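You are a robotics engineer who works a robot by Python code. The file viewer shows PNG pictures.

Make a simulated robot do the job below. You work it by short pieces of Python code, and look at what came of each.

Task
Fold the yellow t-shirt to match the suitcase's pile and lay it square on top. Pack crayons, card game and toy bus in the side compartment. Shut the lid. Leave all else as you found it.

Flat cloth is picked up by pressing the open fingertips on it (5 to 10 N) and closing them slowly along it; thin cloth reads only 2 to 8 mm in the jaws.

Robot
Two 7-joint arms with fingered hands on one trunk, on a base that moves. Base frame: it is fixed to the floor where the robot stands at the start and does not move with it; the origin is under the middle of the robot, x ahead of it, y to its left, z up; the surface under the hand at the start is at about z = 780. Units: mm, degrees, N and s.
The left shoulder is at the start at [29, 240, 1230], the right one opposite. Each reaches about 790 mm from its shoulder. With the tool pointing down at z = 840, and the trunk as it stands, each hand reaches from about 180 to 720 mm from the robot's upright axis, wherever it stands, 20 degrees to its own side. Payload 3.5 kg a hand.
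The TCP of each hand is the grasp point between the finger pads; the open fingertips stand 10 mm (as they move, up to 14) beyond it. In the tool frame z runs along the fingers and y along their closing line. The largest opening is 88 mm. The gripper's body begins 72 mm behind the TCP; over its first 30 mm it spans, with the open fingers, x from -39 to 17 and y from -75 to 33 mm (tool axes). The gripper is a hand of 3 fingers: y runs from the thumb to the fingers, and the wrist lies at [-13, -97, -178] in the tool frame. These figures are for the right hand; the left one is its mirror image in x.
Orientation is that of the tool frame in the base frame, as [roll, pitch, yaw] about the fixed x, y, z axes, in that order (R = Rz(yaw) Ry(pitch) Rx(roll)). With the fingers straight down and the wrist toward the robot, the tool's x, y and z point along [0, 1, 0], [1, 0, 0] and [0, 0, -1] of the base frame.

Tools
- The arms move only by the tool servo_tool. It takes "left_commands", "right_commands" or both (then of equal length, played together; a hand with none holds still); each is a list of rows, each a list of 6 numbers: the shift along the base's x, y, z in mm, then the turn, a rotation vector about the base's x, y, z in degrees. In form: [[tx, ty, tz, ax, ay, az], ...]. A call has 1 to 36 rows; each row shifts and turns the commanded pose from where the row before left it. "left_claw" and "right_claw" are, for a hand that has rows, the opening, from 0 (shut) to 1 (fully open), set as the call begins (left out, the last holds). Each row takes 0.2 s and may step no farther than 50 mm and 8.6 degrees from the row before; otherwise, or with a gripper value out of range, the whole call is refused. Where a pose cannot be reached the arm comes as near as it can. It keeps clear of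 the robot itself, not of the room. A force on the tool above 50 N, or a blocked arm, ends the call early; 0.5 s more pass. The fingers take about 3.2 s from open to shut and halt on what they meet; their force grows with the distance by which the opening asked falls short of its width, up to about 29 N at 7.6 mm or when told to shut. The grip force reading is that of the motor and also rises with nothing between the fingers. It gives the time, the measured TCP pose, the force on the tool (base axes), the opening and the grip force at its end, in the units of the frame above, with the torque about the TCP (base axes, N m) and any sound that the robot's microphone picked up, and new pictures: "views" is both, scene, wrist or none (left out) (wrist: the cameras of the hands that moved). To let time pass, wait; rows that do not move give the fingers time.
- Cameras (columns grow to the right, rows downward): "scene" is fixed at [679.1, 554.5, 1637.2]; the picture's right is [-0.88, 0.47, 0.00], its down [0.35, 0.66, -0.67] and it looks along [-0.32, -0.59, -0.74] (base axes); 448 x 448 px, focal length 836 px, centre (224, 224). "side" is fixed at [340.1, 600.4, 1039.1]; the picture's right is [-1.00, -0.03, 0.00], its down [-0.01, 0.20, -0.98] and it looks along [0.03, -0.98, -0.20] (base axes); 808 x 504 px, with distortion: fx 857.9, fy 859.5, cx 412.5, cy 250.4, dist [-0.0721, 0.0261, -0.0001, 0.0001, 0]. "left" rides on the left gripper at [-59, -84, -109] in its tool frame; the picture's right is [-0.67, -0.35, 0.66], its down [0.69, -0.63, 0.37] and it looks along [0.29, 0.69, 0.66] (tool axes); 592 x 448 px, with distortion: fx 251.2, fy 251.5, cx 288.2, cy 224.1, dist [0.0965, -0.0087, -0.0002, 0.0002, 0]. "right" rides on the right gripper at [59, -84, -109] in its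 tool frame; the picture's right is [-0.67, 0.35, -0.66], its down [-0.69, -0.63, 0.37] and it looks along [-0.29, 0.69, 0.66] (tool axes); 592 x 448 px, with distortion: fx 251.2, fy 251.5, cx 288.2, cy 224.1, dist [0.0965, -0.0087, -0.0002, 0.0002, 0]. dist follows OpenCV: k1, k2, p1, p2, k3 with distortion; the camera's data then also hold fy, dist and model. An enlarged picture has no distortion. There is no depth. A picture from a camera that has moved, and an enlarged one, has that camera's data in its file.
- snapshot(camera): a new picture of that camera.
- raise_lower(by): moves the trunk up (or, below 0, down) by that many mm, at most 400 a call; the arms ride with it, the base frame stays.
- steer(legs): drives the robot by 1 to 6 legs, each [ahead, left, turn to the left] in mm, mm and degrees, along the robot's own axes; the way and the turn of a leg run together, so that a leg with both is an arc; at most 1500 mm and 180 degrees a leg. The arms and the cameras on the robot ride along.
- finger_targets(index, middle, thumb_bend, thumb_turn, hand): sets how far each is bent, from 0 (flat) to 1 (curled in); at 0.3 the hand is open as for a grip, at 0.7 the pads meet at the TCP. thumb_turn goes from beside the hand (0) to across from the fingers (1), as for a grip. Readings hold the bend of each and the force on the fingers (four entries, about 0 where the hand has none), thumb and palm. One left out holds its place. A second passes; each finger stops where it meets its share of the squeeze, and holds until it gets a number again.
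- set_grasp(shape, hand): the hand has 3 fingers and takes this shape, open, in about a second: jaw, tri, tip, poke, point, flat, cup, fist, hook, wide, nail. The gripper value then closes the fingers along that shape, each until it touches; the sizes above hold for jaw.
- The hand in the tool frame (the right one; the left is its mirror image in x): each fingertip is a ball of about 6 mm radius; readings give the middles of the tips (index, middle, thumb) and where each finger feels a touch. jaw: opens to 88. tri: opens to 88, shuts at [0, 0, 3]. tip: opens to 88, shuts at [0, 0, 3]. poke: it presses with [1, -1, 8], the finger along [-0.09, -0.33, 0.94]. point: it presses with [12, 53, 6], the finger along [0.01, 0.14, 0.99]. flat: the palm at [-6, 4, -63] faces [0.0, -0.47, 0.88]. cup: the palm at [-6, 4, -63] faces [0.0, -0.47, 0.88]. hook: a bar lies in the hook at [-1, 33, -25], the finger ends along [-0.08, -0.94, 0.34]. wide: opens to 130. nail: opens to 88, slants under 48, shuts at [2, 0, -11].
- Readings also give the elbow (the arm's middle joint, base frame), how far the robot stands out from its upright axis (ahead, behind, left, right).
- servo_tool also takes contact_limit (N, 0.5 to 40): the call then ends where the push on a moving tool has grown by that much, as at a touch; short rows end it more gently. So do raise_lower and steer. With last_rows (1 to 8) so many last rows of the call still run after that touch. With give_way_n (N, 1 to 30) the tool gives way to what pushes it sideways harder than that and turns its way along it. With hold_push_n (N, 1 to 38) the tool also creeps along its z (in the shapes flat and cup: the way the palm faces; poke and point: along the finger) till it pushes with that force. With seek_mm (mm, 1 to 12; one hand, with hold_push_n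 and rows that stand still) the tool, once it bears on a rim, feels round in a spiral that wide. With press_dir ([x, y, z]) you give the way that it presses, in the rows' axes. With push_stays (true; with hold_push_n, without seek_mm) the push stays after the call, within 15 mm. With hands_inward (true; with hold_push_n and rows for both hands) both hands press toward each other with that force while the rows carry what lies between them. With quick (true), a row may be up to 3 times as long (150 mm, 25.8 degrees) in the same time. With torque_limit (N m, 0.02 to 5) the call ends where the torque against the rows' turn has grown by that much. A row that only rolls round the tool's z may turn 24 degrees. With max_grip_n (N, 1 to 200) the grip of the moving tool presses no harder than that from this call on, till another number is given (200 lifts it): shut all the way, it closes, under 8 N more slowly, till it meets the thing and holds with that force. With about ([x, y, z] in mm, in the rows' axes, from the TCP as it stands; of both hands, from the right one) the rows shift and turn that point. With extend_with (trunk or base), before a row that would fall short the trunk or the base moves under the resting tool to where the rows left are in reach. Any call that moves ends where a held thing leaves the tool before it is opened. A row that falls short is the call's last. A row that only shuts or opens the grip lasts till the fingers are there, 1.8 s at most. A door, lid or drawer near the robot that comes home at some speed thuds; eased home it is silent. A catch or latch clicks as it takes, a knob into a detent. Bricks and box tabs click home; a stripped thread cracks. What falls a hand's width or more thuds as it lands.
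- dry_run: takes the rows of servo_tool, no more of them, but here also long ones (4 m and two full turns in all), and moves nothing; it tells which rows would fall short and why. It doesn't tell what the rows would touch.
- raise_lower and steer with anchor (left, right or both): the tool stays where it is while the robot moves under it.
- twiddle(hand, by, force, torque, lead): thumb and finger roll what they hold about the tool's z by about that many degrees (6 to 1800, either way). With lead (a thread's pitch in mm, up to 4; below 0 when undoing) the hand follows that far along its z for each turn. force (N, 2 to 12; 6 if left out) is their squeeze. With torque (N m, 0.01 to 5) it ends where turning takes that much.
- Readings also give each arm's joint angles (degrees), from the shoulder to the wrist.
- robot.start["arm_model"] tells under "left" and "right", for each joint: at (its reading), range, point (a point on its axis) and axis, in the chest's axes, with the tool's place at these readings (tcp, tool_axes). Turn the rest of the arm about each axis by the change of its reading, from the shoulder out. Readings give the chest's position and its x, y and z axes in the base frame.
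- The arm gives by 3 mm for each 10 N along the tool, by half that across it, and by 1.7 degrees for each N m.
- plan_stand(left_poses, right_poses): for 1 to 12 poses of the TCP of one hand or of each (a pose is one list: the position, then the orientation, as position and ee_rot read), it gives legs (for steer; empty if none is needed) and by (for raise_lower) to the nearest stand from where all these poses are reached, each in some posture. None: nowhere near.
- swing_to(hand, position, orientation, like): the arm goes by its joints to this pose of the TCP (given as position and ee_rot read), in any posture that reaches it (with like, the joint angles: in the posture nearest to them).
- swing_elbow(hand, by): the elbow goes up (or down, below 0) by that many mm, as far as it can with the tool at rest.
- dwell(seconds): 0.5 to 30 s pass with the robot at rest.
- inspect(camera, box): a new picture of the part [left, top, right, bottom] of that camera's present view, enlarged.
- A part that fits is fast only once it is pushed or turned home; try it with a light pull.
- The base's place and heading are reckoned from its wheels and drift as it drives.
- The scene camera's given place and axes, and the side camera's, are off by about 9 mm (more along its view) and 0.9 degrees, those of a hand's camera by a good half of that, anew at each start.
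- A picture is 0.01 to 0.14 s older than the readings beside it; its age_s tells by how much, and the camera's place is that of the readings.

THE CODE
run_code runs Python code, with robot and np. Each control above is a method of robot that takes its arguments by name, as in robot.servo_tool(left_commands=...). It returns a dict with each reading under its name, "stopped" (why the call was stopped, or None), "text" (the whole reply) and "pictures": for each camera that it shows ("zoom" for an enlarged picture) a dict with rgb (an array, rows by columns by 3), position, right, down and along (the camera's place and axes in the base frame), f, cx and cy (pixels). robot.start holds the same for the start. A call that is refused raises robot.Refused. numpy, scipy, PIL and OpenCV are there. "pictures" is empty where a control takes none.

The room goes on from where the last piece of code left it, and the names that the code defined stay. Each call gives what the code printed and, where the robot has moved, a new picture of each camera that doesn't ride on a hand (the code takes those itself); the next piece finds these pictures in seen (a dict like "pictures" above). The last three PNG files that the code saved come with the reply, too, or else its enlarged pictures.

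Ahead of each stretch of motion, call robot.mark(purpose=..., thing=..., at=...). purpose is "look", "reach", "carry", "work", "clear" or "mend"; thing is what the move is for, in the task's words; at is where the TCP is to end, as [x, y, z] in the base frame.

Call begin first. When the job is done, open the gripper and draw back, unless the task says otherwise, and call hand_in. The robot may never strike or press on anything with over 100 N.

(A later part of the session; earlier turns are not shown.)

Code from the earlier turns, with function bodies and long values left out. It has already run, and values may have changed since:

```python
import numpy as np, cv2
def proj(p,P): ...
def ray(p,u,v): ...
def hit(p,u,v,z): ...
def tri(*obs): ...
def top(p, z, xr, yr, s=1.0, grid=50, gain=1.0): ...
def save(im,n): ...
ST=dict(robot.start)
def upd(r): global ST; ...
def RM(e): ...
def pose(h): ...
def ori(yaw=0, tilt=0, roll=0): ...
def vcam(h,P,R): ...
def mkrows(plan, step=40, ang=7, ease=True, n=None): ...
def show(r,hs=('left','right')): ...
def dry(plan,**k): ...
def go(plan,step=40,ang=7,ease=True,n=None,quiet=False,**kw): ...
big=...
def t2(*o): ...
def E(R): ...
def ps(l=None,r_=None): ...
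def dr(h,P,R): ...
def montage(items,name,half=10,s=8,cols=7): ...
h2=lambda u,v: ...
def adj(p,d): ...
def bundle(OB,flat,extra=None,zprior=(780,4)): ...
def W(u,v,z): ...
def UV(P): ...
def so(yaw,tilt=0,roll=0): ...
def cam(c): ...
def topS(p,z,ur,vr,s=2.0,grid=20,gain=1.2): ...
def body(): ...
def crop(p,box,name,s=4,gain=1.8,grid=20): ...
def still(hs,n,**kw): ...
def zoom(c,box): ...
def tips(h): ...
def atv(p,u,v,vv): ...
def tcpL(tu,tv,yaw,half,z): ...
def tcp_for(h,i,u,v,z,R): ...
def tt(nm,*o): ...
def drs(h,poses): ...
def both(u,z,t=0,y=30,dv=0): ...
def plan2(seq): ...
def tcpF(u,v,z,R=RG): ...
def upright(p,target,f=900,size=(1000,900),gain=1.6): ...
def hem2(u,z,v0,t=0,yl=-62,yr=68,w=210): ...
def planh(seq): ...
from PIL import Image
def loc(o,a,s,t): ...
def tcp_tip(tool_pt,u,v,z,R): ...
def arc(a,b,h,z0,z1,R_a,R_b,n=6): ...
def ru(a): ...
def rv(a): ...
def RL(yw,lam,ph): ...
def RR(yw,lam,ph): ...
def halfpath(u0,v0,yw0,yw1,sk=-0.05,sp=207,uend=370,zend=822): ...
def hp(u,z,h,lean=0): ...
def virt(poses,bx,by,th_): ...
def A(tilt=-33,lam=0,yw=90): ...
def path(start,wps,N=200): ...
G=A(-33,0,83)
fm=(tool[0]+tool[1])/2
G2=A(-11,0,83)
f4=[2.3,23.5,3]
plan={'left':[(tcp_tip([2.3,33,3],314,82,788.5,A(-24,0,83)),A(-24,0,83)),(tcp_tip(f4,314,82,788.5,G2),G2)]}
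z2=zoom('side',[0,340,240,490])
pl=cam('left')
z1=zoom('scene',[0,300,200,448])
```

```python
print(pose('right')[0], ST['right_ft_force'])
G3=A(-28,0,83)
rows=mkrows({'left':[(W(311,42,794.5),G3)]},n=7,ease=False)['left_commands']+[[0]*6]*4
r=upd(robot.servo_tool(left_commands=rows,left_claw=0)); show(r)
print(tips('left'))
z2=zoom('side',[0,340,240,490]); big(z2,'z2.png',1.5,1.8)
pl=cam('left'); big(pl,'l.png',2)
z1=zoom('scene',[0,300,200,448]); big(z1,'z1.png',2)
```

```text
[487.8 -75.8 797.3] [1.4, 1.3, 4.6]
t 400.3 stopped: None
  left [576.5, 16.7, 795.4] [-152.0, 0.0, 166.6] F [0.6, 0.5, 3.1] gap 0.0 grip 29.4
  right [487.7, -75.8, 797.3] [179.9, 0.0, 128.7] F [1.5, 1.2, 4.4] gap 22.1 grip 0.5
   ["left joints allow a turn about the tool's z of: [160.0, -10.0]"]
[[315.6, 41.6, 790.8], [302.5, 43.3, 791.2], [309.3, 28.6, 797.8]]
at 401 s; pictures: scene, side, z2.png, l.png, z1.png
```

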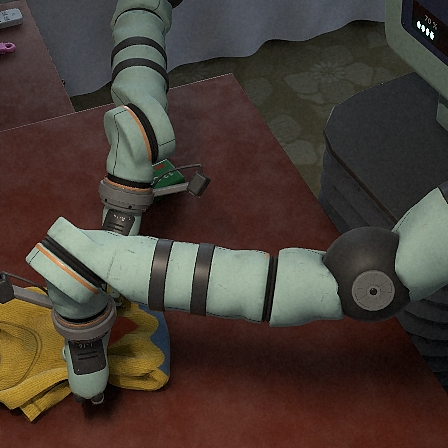

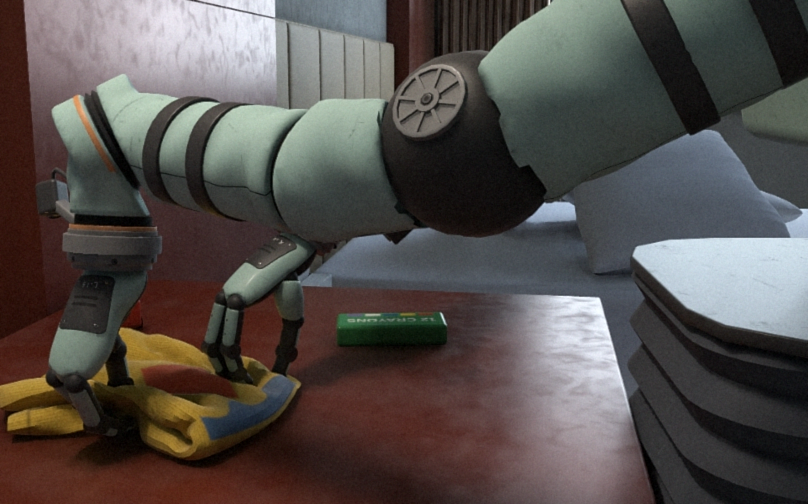

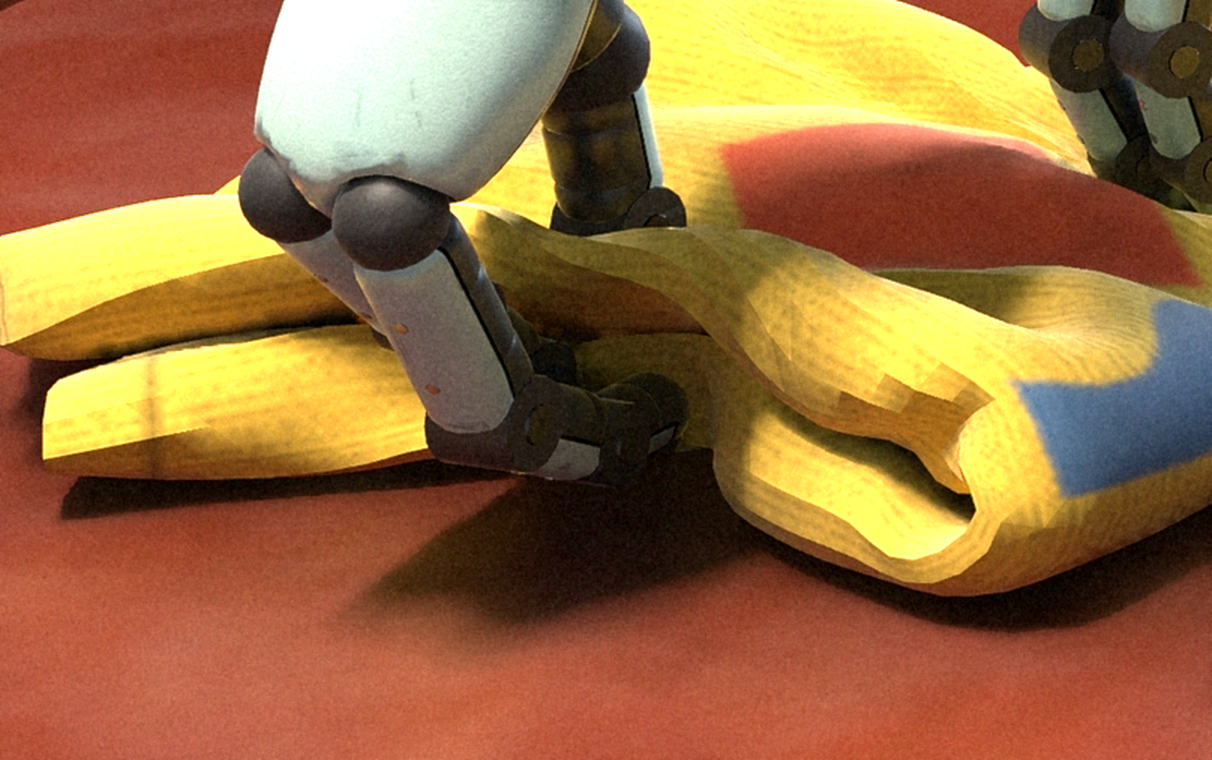

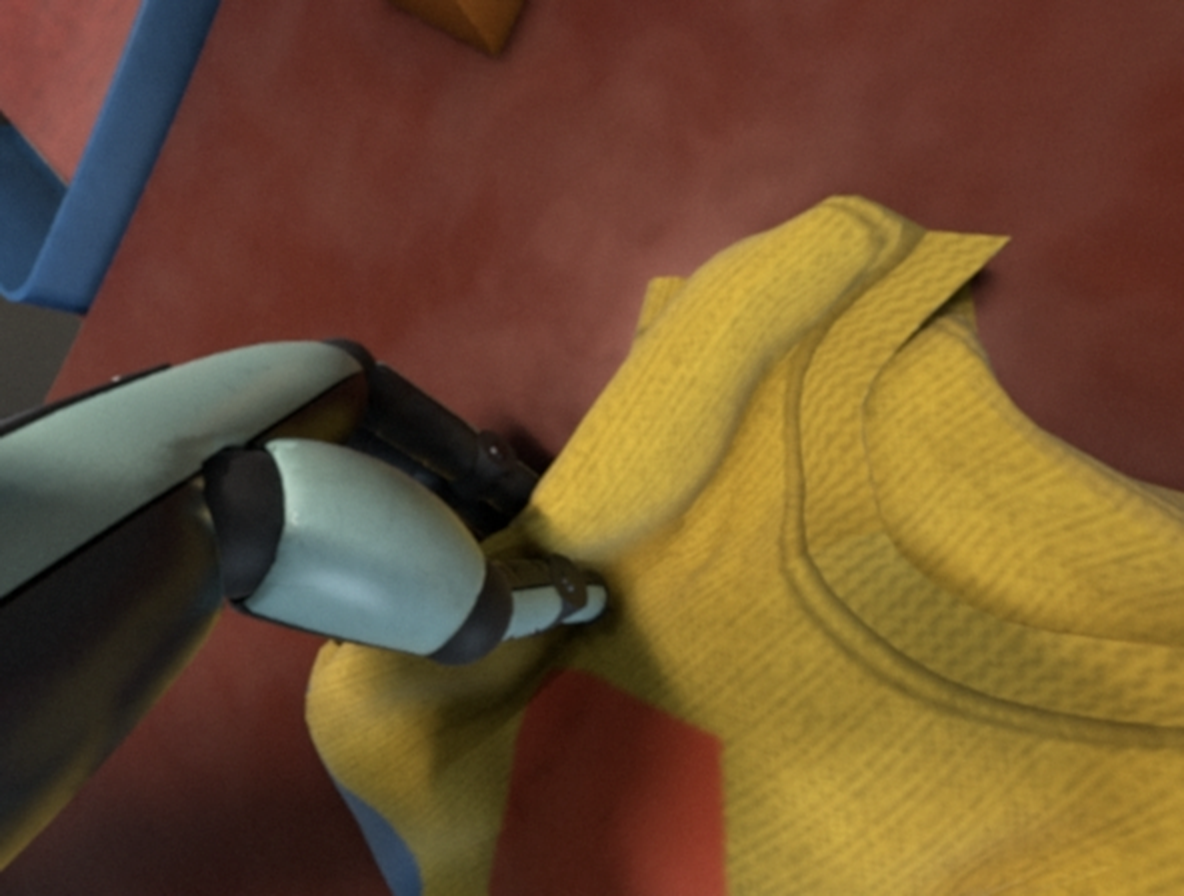

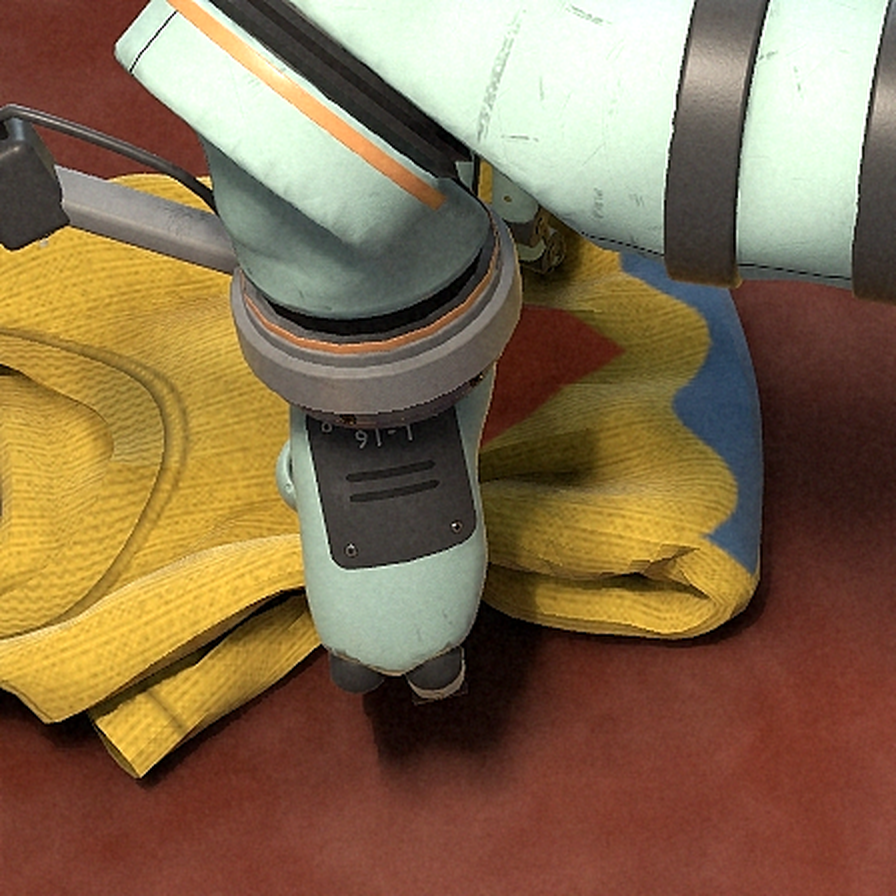

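```python
robot.mark(purpose='carry',thing='yellow t-shirt',at=list(W(335,520,815)))
G4=A(-36,0,83)
r=go({'left':[(W(313,55,818),G4)]},step=8)
z2=zoom('side',[0,340,240,490]); big(z2,'z2.png',1.5,1.8)
pl=cam('left'); big(pl,'l.png',2)
z1=zoom('scene',[0,300,200,448]); big(z1,'z1.png',2)
```

```text
t 402.0 stopped: None
  left [580.6, 29.8, 817.5] [-144.0, 0.0, 166.6] F [1.9, -0.6, 0.0] gap 0.0 grip 29.1
   ["left joints allow a turn about the tool's z of: [150.0, -20.0]"]
at 402 s; pictures: scene, side, z2.png, l.png, z1.png
```

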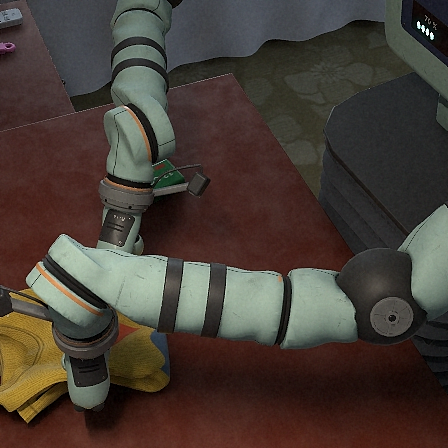

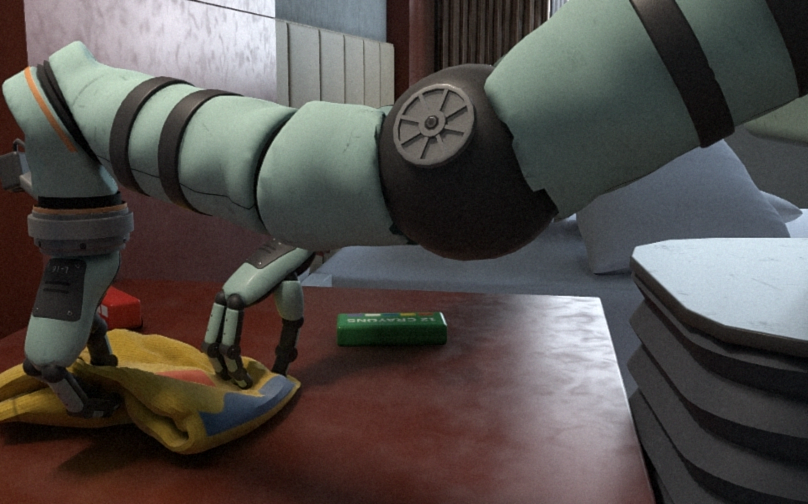

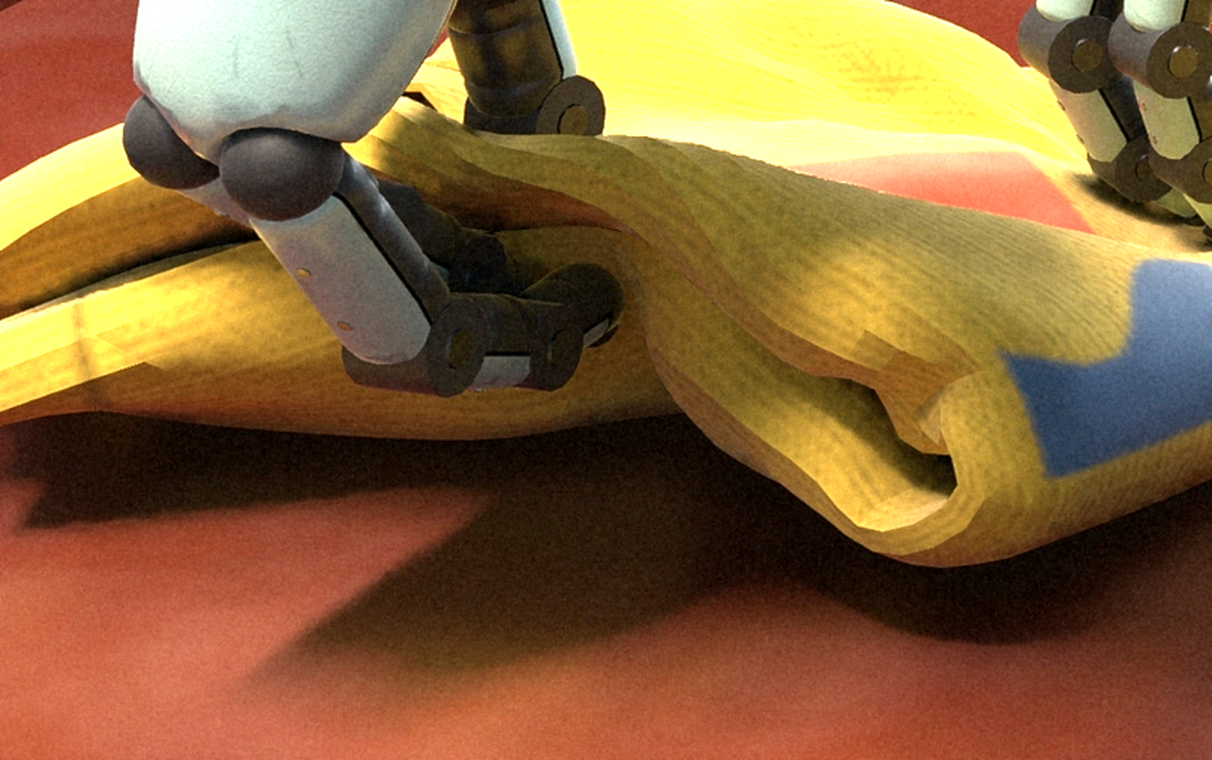

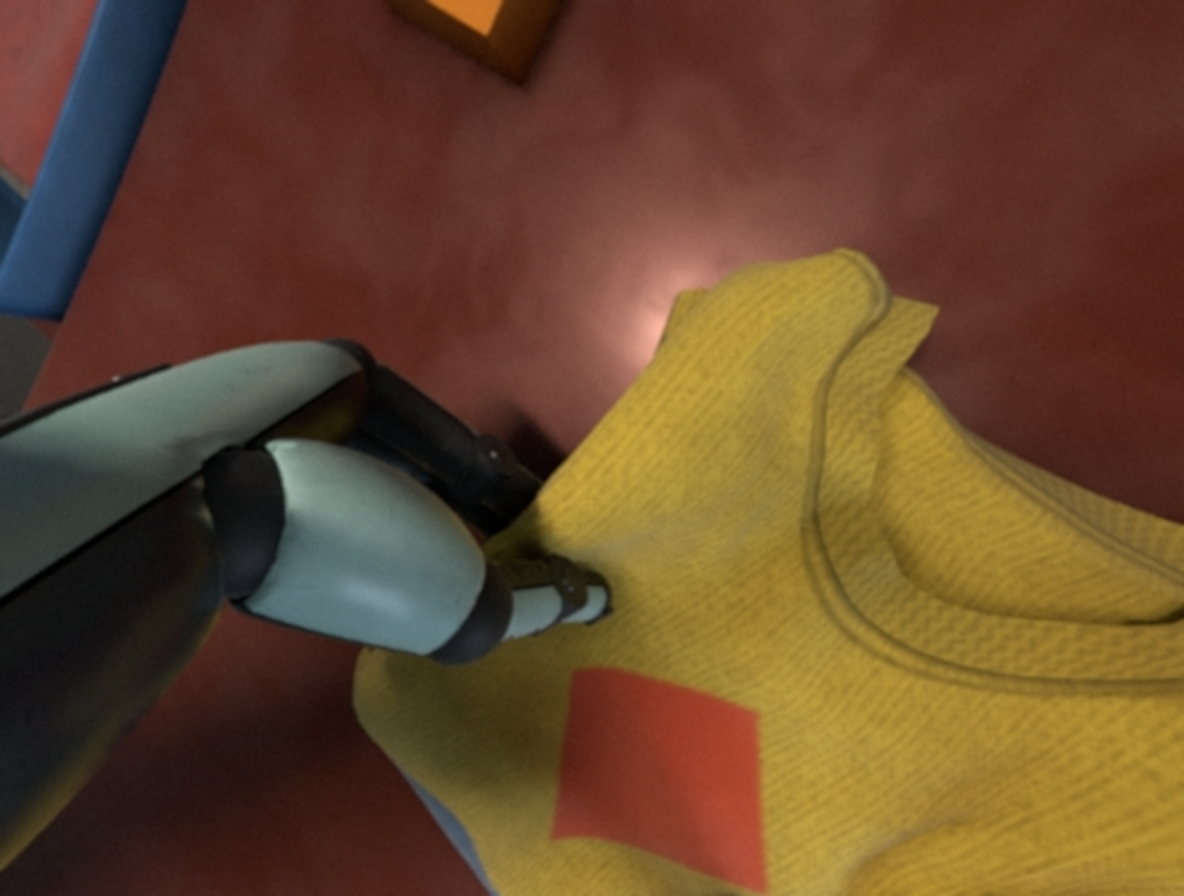

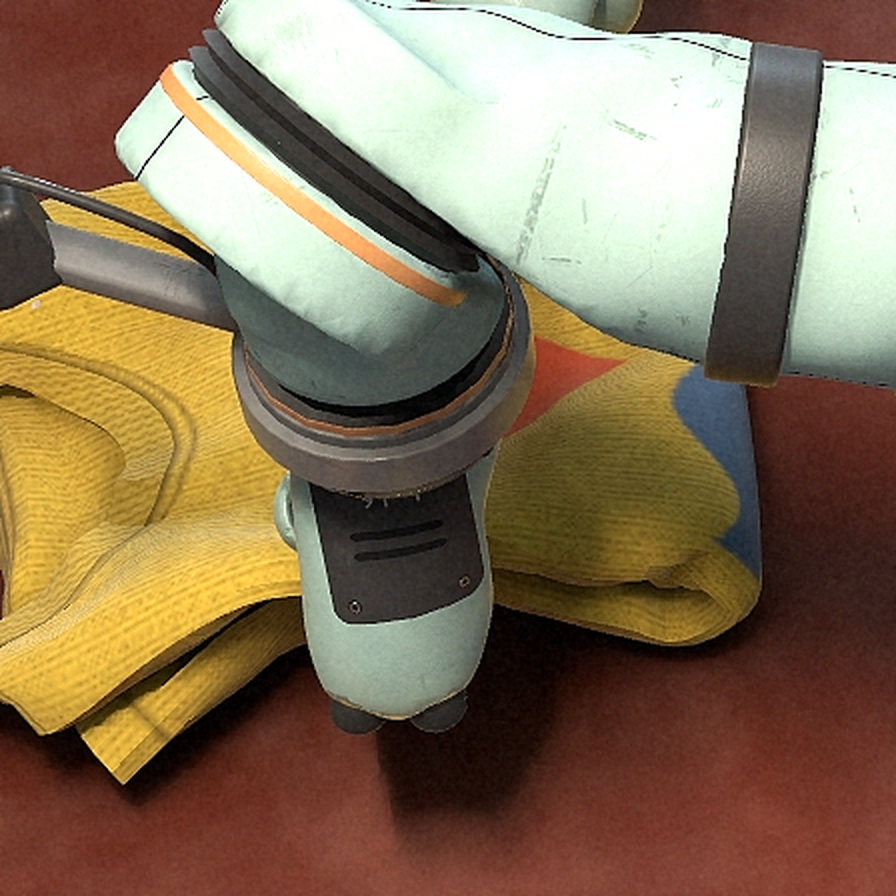

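```python
s=cam('scene'); sd=cam('side'); l=cam('left'); r_=cam('right')
tt('now.png',(s,1.5,0,0),(sd,1,680,0),(l,1,0,680),(r_,1,600,680))
```

```text
now.png [107.9 -33.5] 1023.0 [270.8, 207.9, 156.8, 104.3]
at 402 s; pictures: none, as the robot has not moved
```

```python
def mosaic(name,items,gain=1.2):
    Wd=max(x+int(p['rgb'].shape[1]*s) for p,s,x,y in items); Hd=max(y+int(p['rgb'].shape[0]*s) for p,s,x,y in items)
    M=Image.new('RGB',(Wd,Hd))
    for p,s,x,y in items:
        im=Image.fromarray(np.clip(p['rgb']*float(gain),0,255).astype(np.uint8)); M.paste(im.resize((int(im.width*s),int(im.height*s)),Image.LANCZOS),(x,y))
    M.save(name)
mosaic('now.png',[(s,1.5,0,0),(sd,1,680,0),(l,1.2,0,680),(r_,1.2,720,680)])
body(); show(ST)
```

```text
chest [12.1, -0.6, 1159.8] [[0.992, 0.0, -0.13], [0.0, 1.0, 0.0], [0.13, -0.0, 0.992]] elb [321.0, 199.0, 1004.0] [275.0, -394.0, 1010.0] travel [-236.0, 218.0] out [660.0, 230.0, 300.0, 460.0] base [4.1, -0.2, -0.2]
 q [62.8, 5.0, -22.5, 51.7, 68.9, -122.4, 150.7] [51.6, 43.8, -61.3, 103.8, 56.5, -63.2, 50.7]
t 402.0 stopped: None
  left [580.6, 29.8, 817.5] [-144.0, 0.0, 166.6] F [1.9, -0.6, 0.0] gap 0.0 grip 29.1
  right [487.8, -75.6, 797.3] [179.9, 0.0, 128.7] F [1.2, 1.0, 4.5] gap 21.9 grip 0.2
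   ["left joints allow a turn about the tool's z of: [150.0, -20.0]"]
at 402 s; pictures: now.png
```

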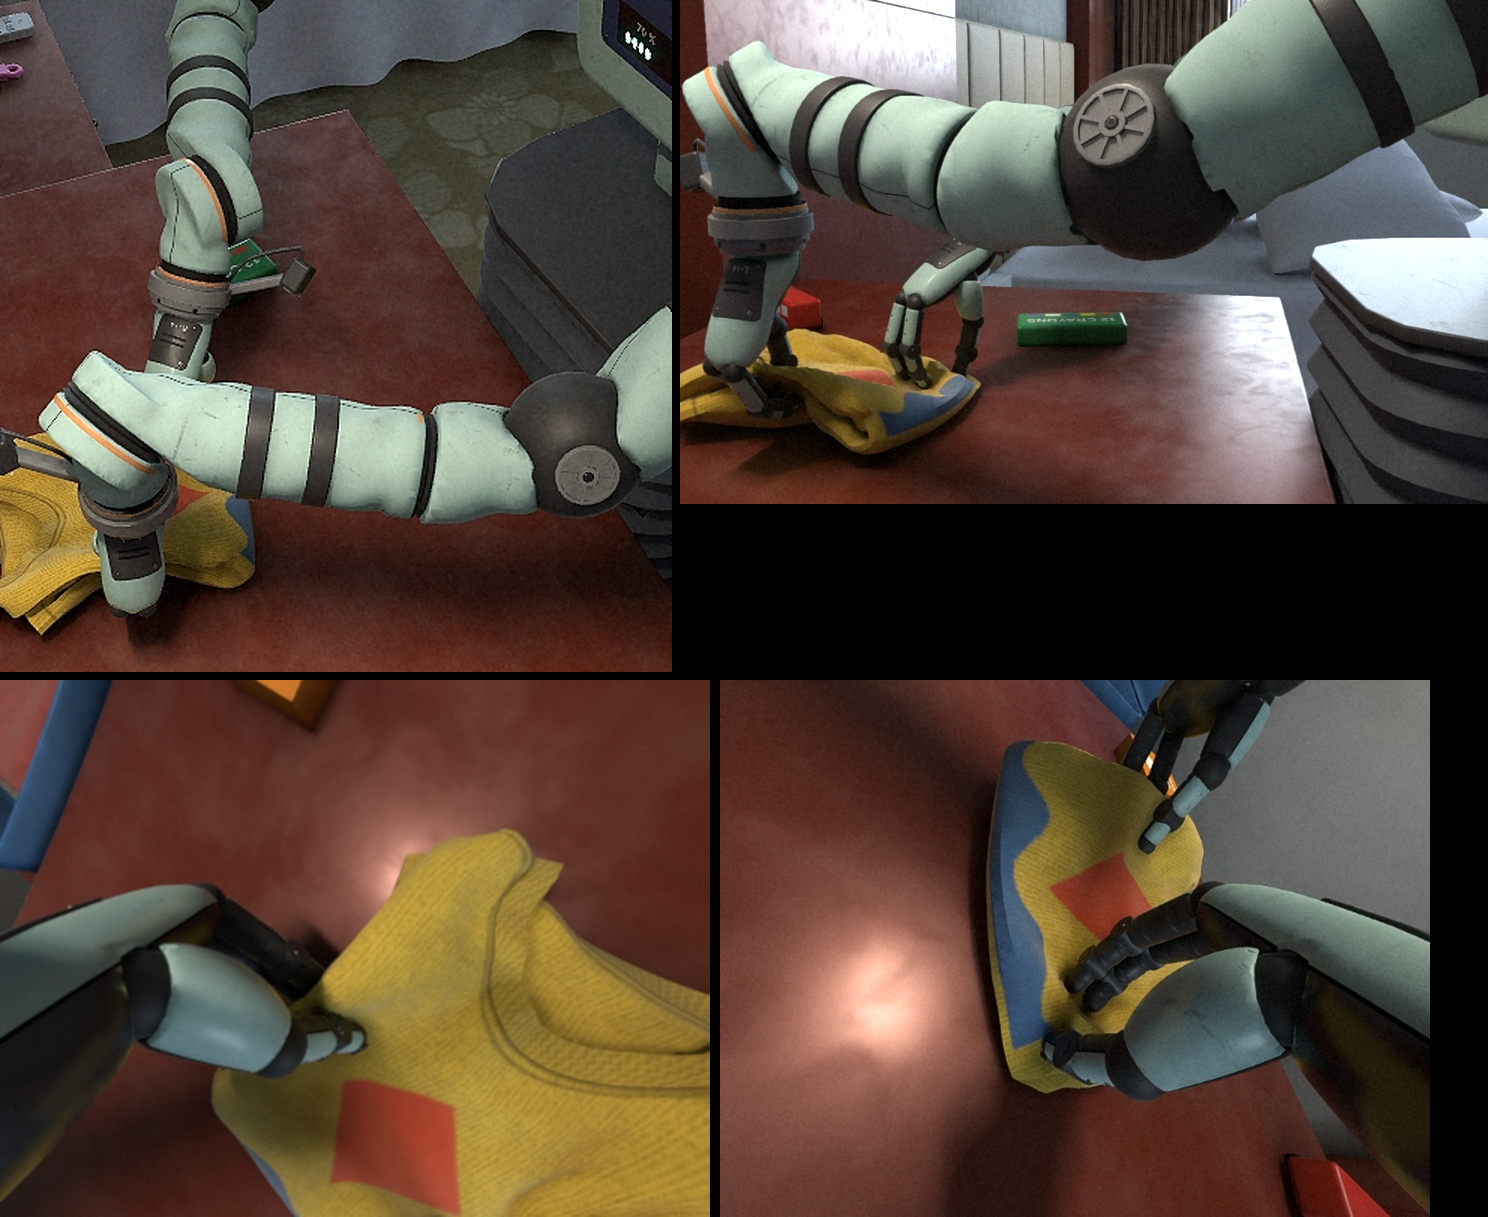

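```python
P,R=pose('right')
Rb=ori(43,10)
pl={'right':[(P+[5,-10,55],R),(np.array([600,-215,905.]),ori(41,6)),(np.array([678,-279,885.]),Rb)]}
dry(pl)
print(drs('right',pl['right']+[(np.array([689,-269,800.]),Rb)]))
```

```text
every row is in reach
right fingertips at the last pose, as now bent (base frame): [[686.0, -265.0, 883.0], [697.0, -274.0, 883.0], [666.0, -290.0, 878.0]]
every row is in reach
at 402 s; pictures: scene, side
```

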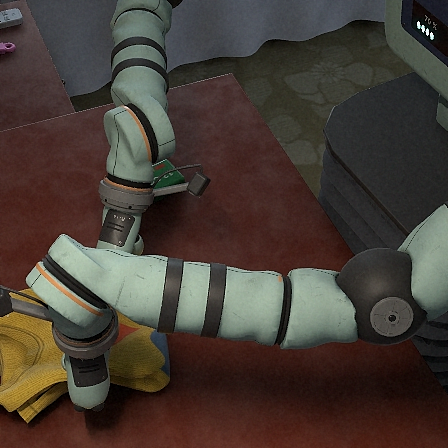

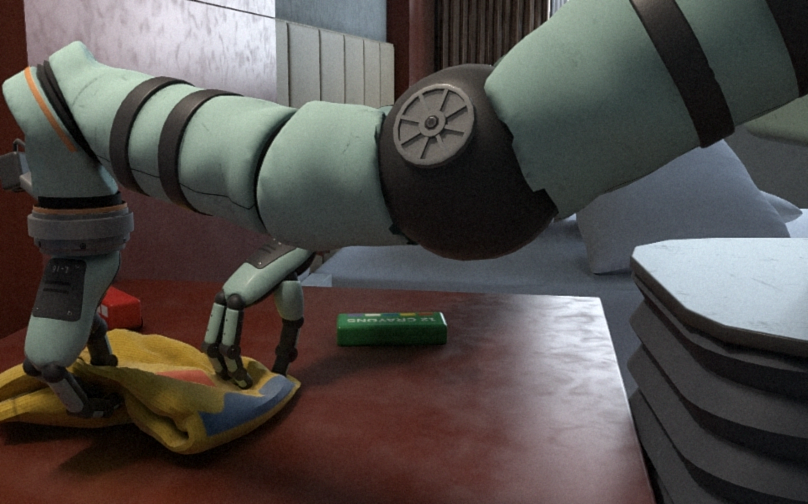

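```python
robot.mark(purpose='reach',thing='toy bus',at=[689,-269,800])
P,R=pose('right')
r=go({'right':[(P+[3,-6,45],R)]},n=2,ease=False,quiet=True)
r=go({'right':[(np.array([590,-200,895.]),ori(41,6)),(np.array([678,-279,875.]),Rb)]},right_claw=0.85)
rb=cam('right'); l=cam('left')
big(rb,'rb.png',2,1.3); big(l,'l.png',1.5,1.3)
Image.fromarray(top(rb,812,(600,790),(-370,-170),4,20,1.4)).save('rbt.png')
```

```text
t 405.7 stopped: None
  right [678.1, -279.6, 874.5] [170.0, -0.1, 133.1] F [0.3, 0.6, -0.8] gap 74.5 grip 0.1
   ["right joints allow a turn about the tool's z of: [130.0, -20.0]"]
at 406 s; pictures: scene, side, rb.png, l.png, rbt.png
```

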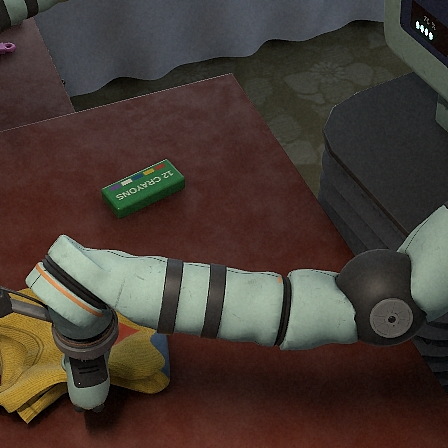

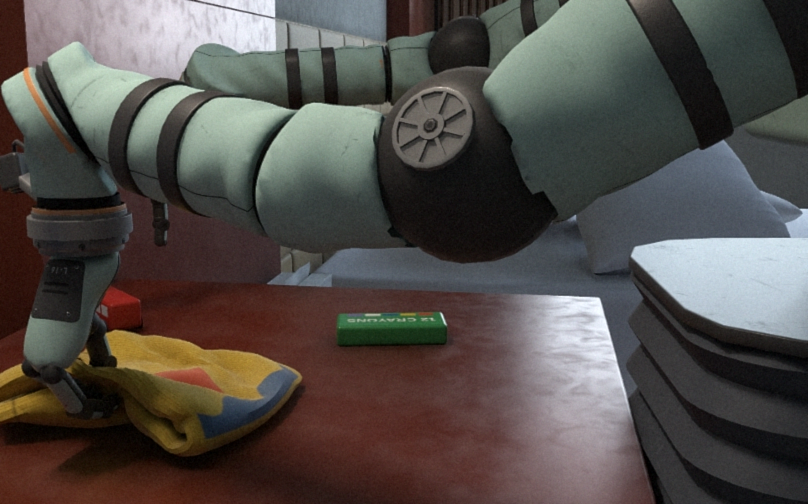

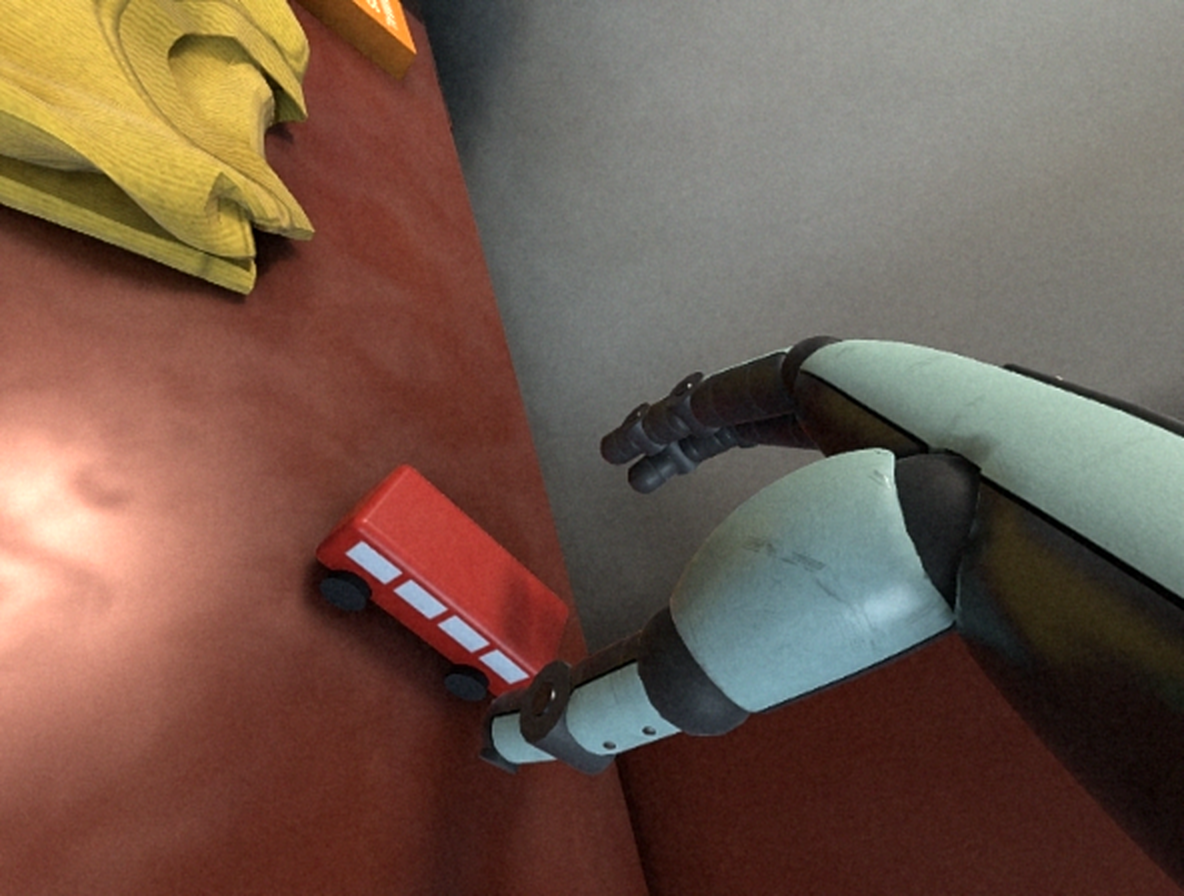

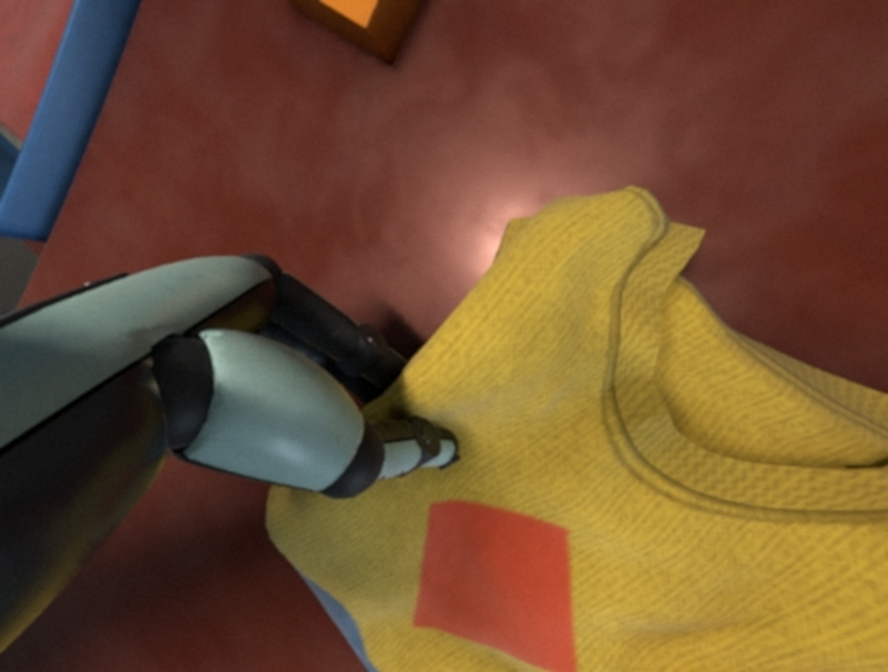

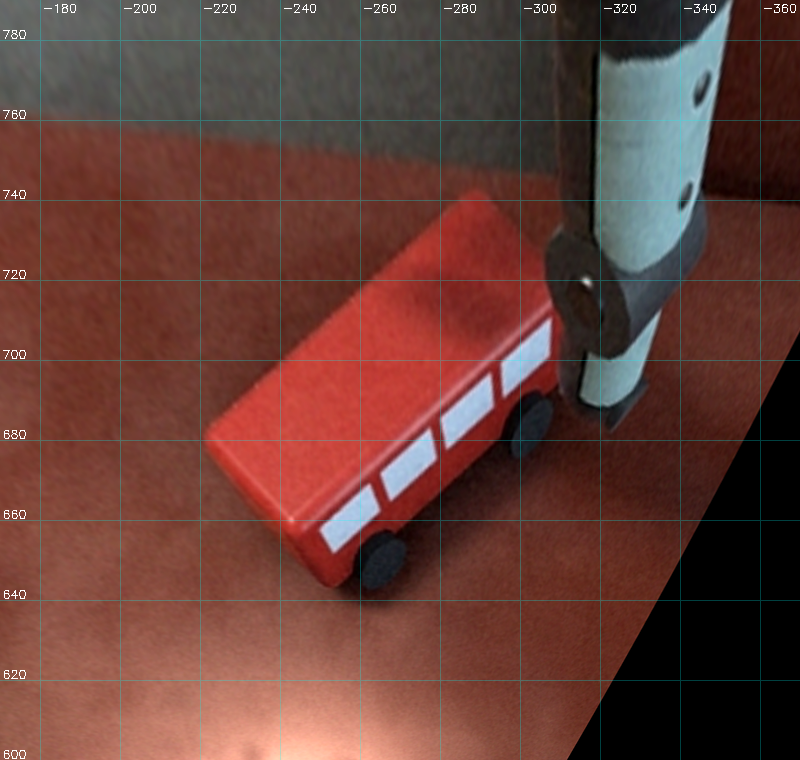

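```python
print(rb['position'])
z=zoom('right',(130,210,320,375)); big(z,'z.png',1.5,1.4); print(z['rgb'].shape)
u=upright(rb,(689,-269,800),f=1300,size=(1000,700),gain=1.5); Image.fromarray(u['rgb']).save('u.png')
```

```text
[ 569.74354431 -302.94908388  964.45106674]
(450, 592, 3)
at 406 s; pictures: z.png, u.png
```

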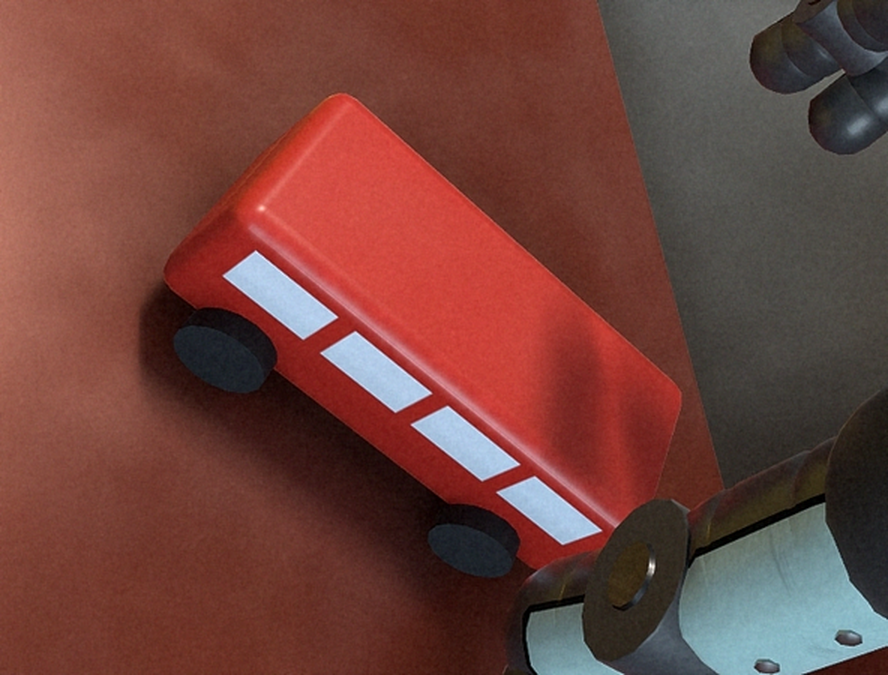

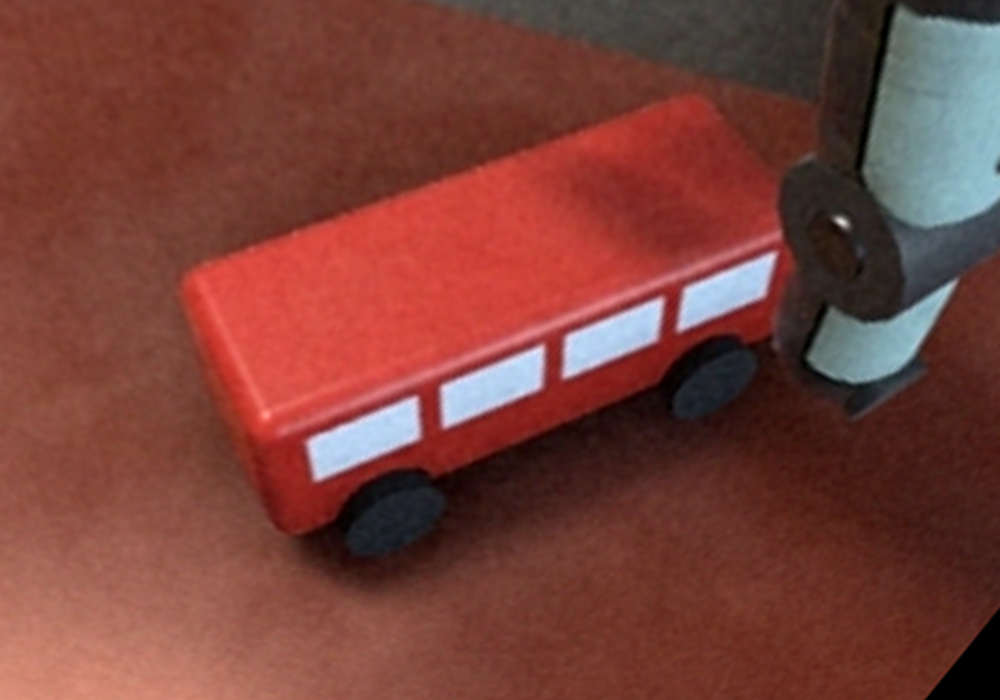

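```python
w1=hit(u,392,553,780); w2=hit(u,712,415,780); print(w1,w2)
d=(w2-w1)/np.linalg.norm(w2-w1); nrm=np.array([-d[1],d[0],0]); print(np.degrees(np.arctan2(d[1],d[0])),nrm)
def hitp(p,a,b,P0,n):
    dd=ray(p,a,b); return p['position']+dd*((P0-p['position'])@n)/(dd@n)
for q in [(270,428),(785,235),(285,532),(310,440),(315,480)]:
    print(q,hitp(u,*q,w1+4*nrm,nrm).round(1))
for zt in (815,820,825):
    c=[hit(u,*q,zt) for q in [(265,420),(186,275),(702,95)]]
    print(zt,np.round(c,1).tolist(),((c[0]+c[2])/2).round(1),np.linalg.norm(c[0]-c[1]),np.linalg.norm(c[1]-c[2]))
```

```text
[ 659.92870106 -259.42391138  780.        ] [ 700.03582723 -303.60389617  780.        ]
-47.76645189382044 [0.74041116 0.67215423 0.        ]
(270, 428) [ 654.  -247.   819.3]
(785, 235) [ 709.6 -308.2  817. ]
(285, 532) [ 652.9 -245.7  792.2]
(310, 440) [ 657.3 -250.6  813. ]
(315, 480) [ 657.  -250.2  802.7]
815 [[657.6, -244.1, 815.0], [678.8, -222.8, 815.0], [739.4, -290.1, 815.0]] [ 698.5 -267.1  815. ] 30.126786123726156 90.61657574710343
820 [[654.6, -246.1, 820.0], [675.1, -225.4, 820.0], [733.7, -290.6, 820.0]] [ 694.2 -268.3  820. ] 29.118871400147047 87.58492874298106
825 [[651.7, -248.1, 825.0], [671.5, -228.1, 825.0], [728.0, -291.0, 825.0]] [ 689.8 -269.5  825. ] 28.110956676567852 84.55328173885871
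at 406 s; pictures: none, as the robot has not moved
```

```python
Rb=ori(42.5,8)
robot.mark(purpose='reach',thing='toy bus',at=[695,-268,801])
r=go({'right':[(np.array([691,-271,835.]),Rb),(np.array([695,-268,801.]),Rb)]},step=25,right_claw=0.7)
rb2=cam('right'); big(rb2,'rb.png',2,1.3)
```

```text
t 407.0 stopped: None
  right [696.4, -267.5, 806.3] [171.8, 0.0, 132.5] F [-0.1, 0.4, -0.9] gap 62.1 grip 0.1
   ['right hand out of reach, approached as far as the arm can: row 4 (row 4: the arm is stretched; short by 6.0 mm and 0.0 degrees)', "right joints allow a turn about the tool's z of: [0.0, 0.0]"]
at 407 s; pictures: scene, side, rb.png
```

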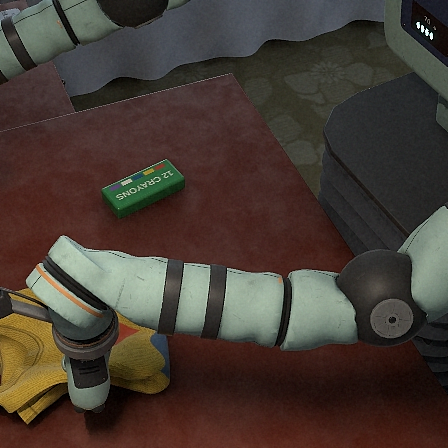

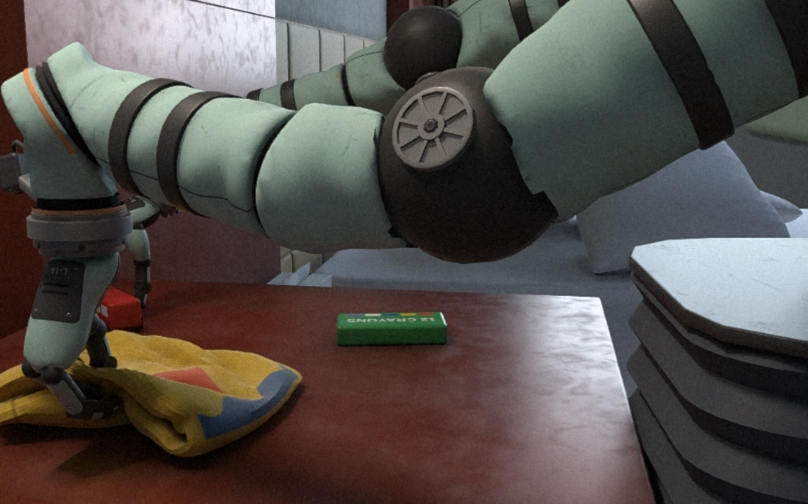

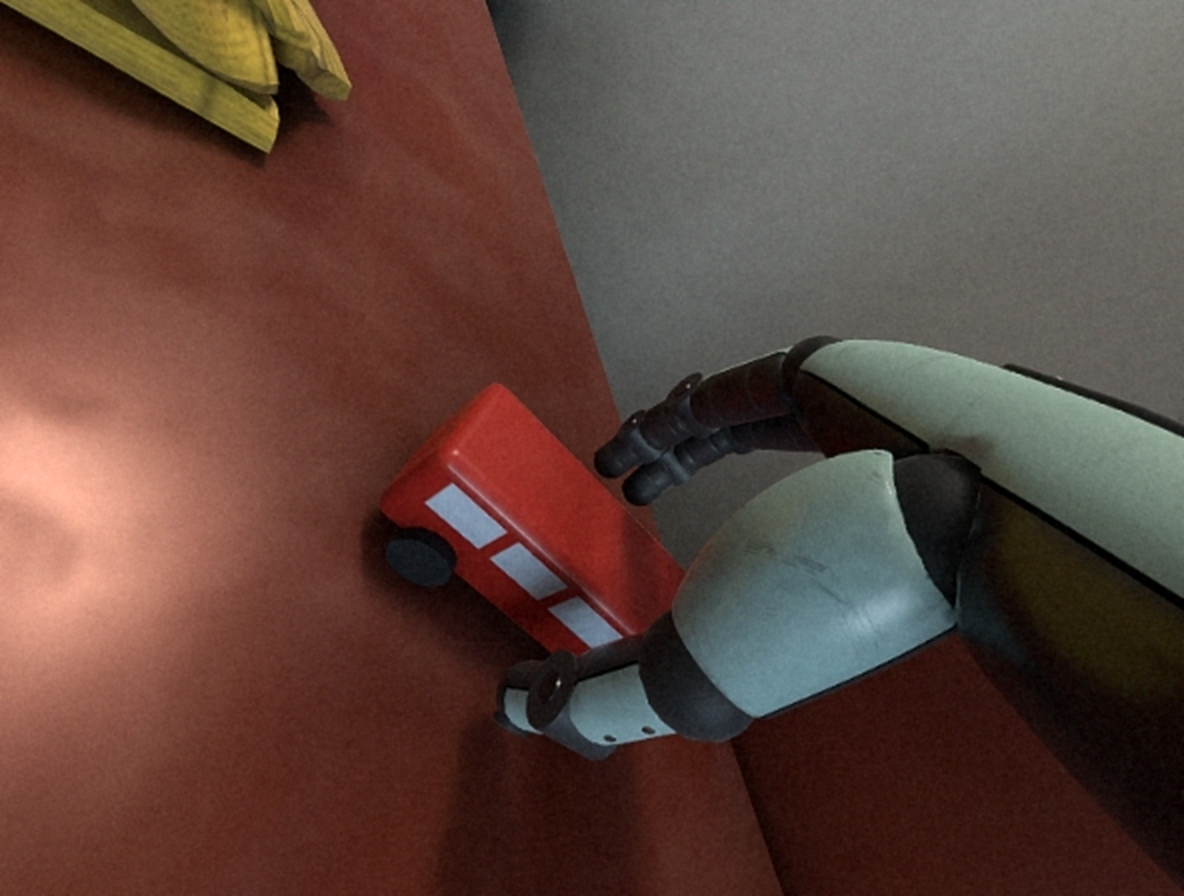

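```python
for a,b in [((360,540),(450,484)),((346,552),(425,502)),((403,572),(505,530)),((386,585),(478,549))]:
    X,res=tri((rb,a[0]/2,a[1]/2),(rb2,b[0]/2,b[1]/2)); P,R=pose('right'); print(X,res,R.inv().apply(X-P).round(1))
print([ (P+R.apply(t)).round(1).tolist() for t in ST['right_fingertips']])
print(drs('right',[(np.array([695,-268,802.]),ori(42.5,12))]))
```

```text
[ 651.5 -253.7  822.5] [0.4, 0.4] [ 40.5 -21.2 -19.4]
[ 651.9 -253.7  812.9] [0.2, 0.2] [ 40.2 -22.3  -9.9]
[ 664.6 -264.3  820. ] [0.2, 0.2] [ 23.8 -19.1 -16.6]
[ 663.5 -265.3  811.2] [0.2, 0.2] [ 23.8 -21.8  -8.1]
[[719.9, -239.9, 807.8], [729.9, -248.6, 808.2], [670.2, -291.5, 798.5]]
every row is in reach
at 407 s; pictures: scene, side
```

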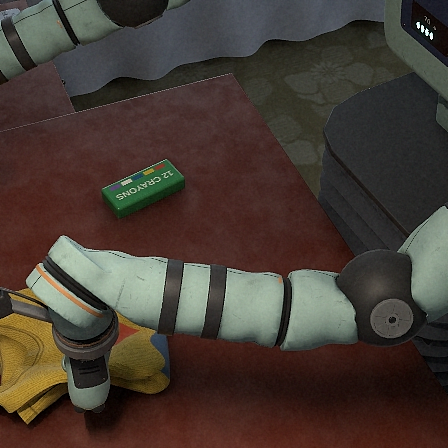

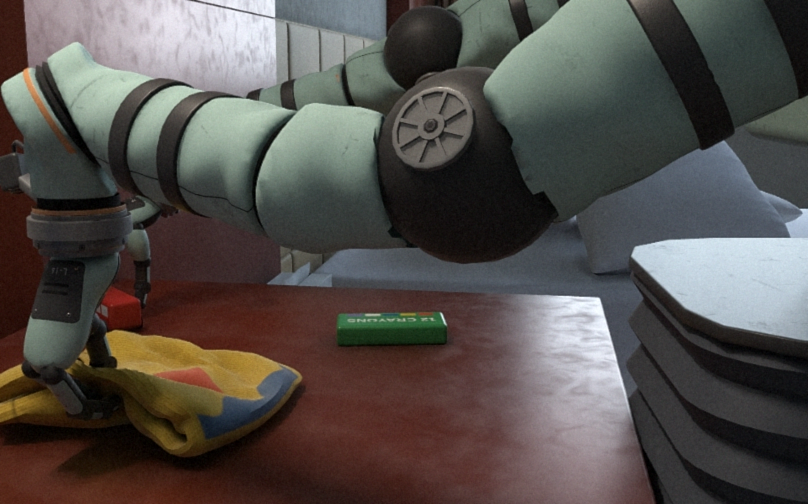

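```python
r=upd(robot.servo_tool(right_commands=[[-1.5,-1.2,0,0,0,0]]+[[0]*6]*7,right_claw=0.0,max_grip_n=14)); show(r,['right'])
rb3=cam('right'); big(rb3,'rb.png',2,1.3)
print(ST['right_fingertips'])
```

```text
t 409.2 stopped: None
  right [695.0, -269.9, 806.3] [172.0, 0.0, 132.5] F [-0.3, 1.4, -1.2] gap 27.8 grip 14.1
   ["right joints allow a turn about the tool's z of: [20.0, 0.0]"]
[[5.1, 18.4, 2.5], [-9.3, 18.0, 2.9], [0.4, -23.5, 3.0]]
at 409 s; pictures: scene, side, rb.png
```

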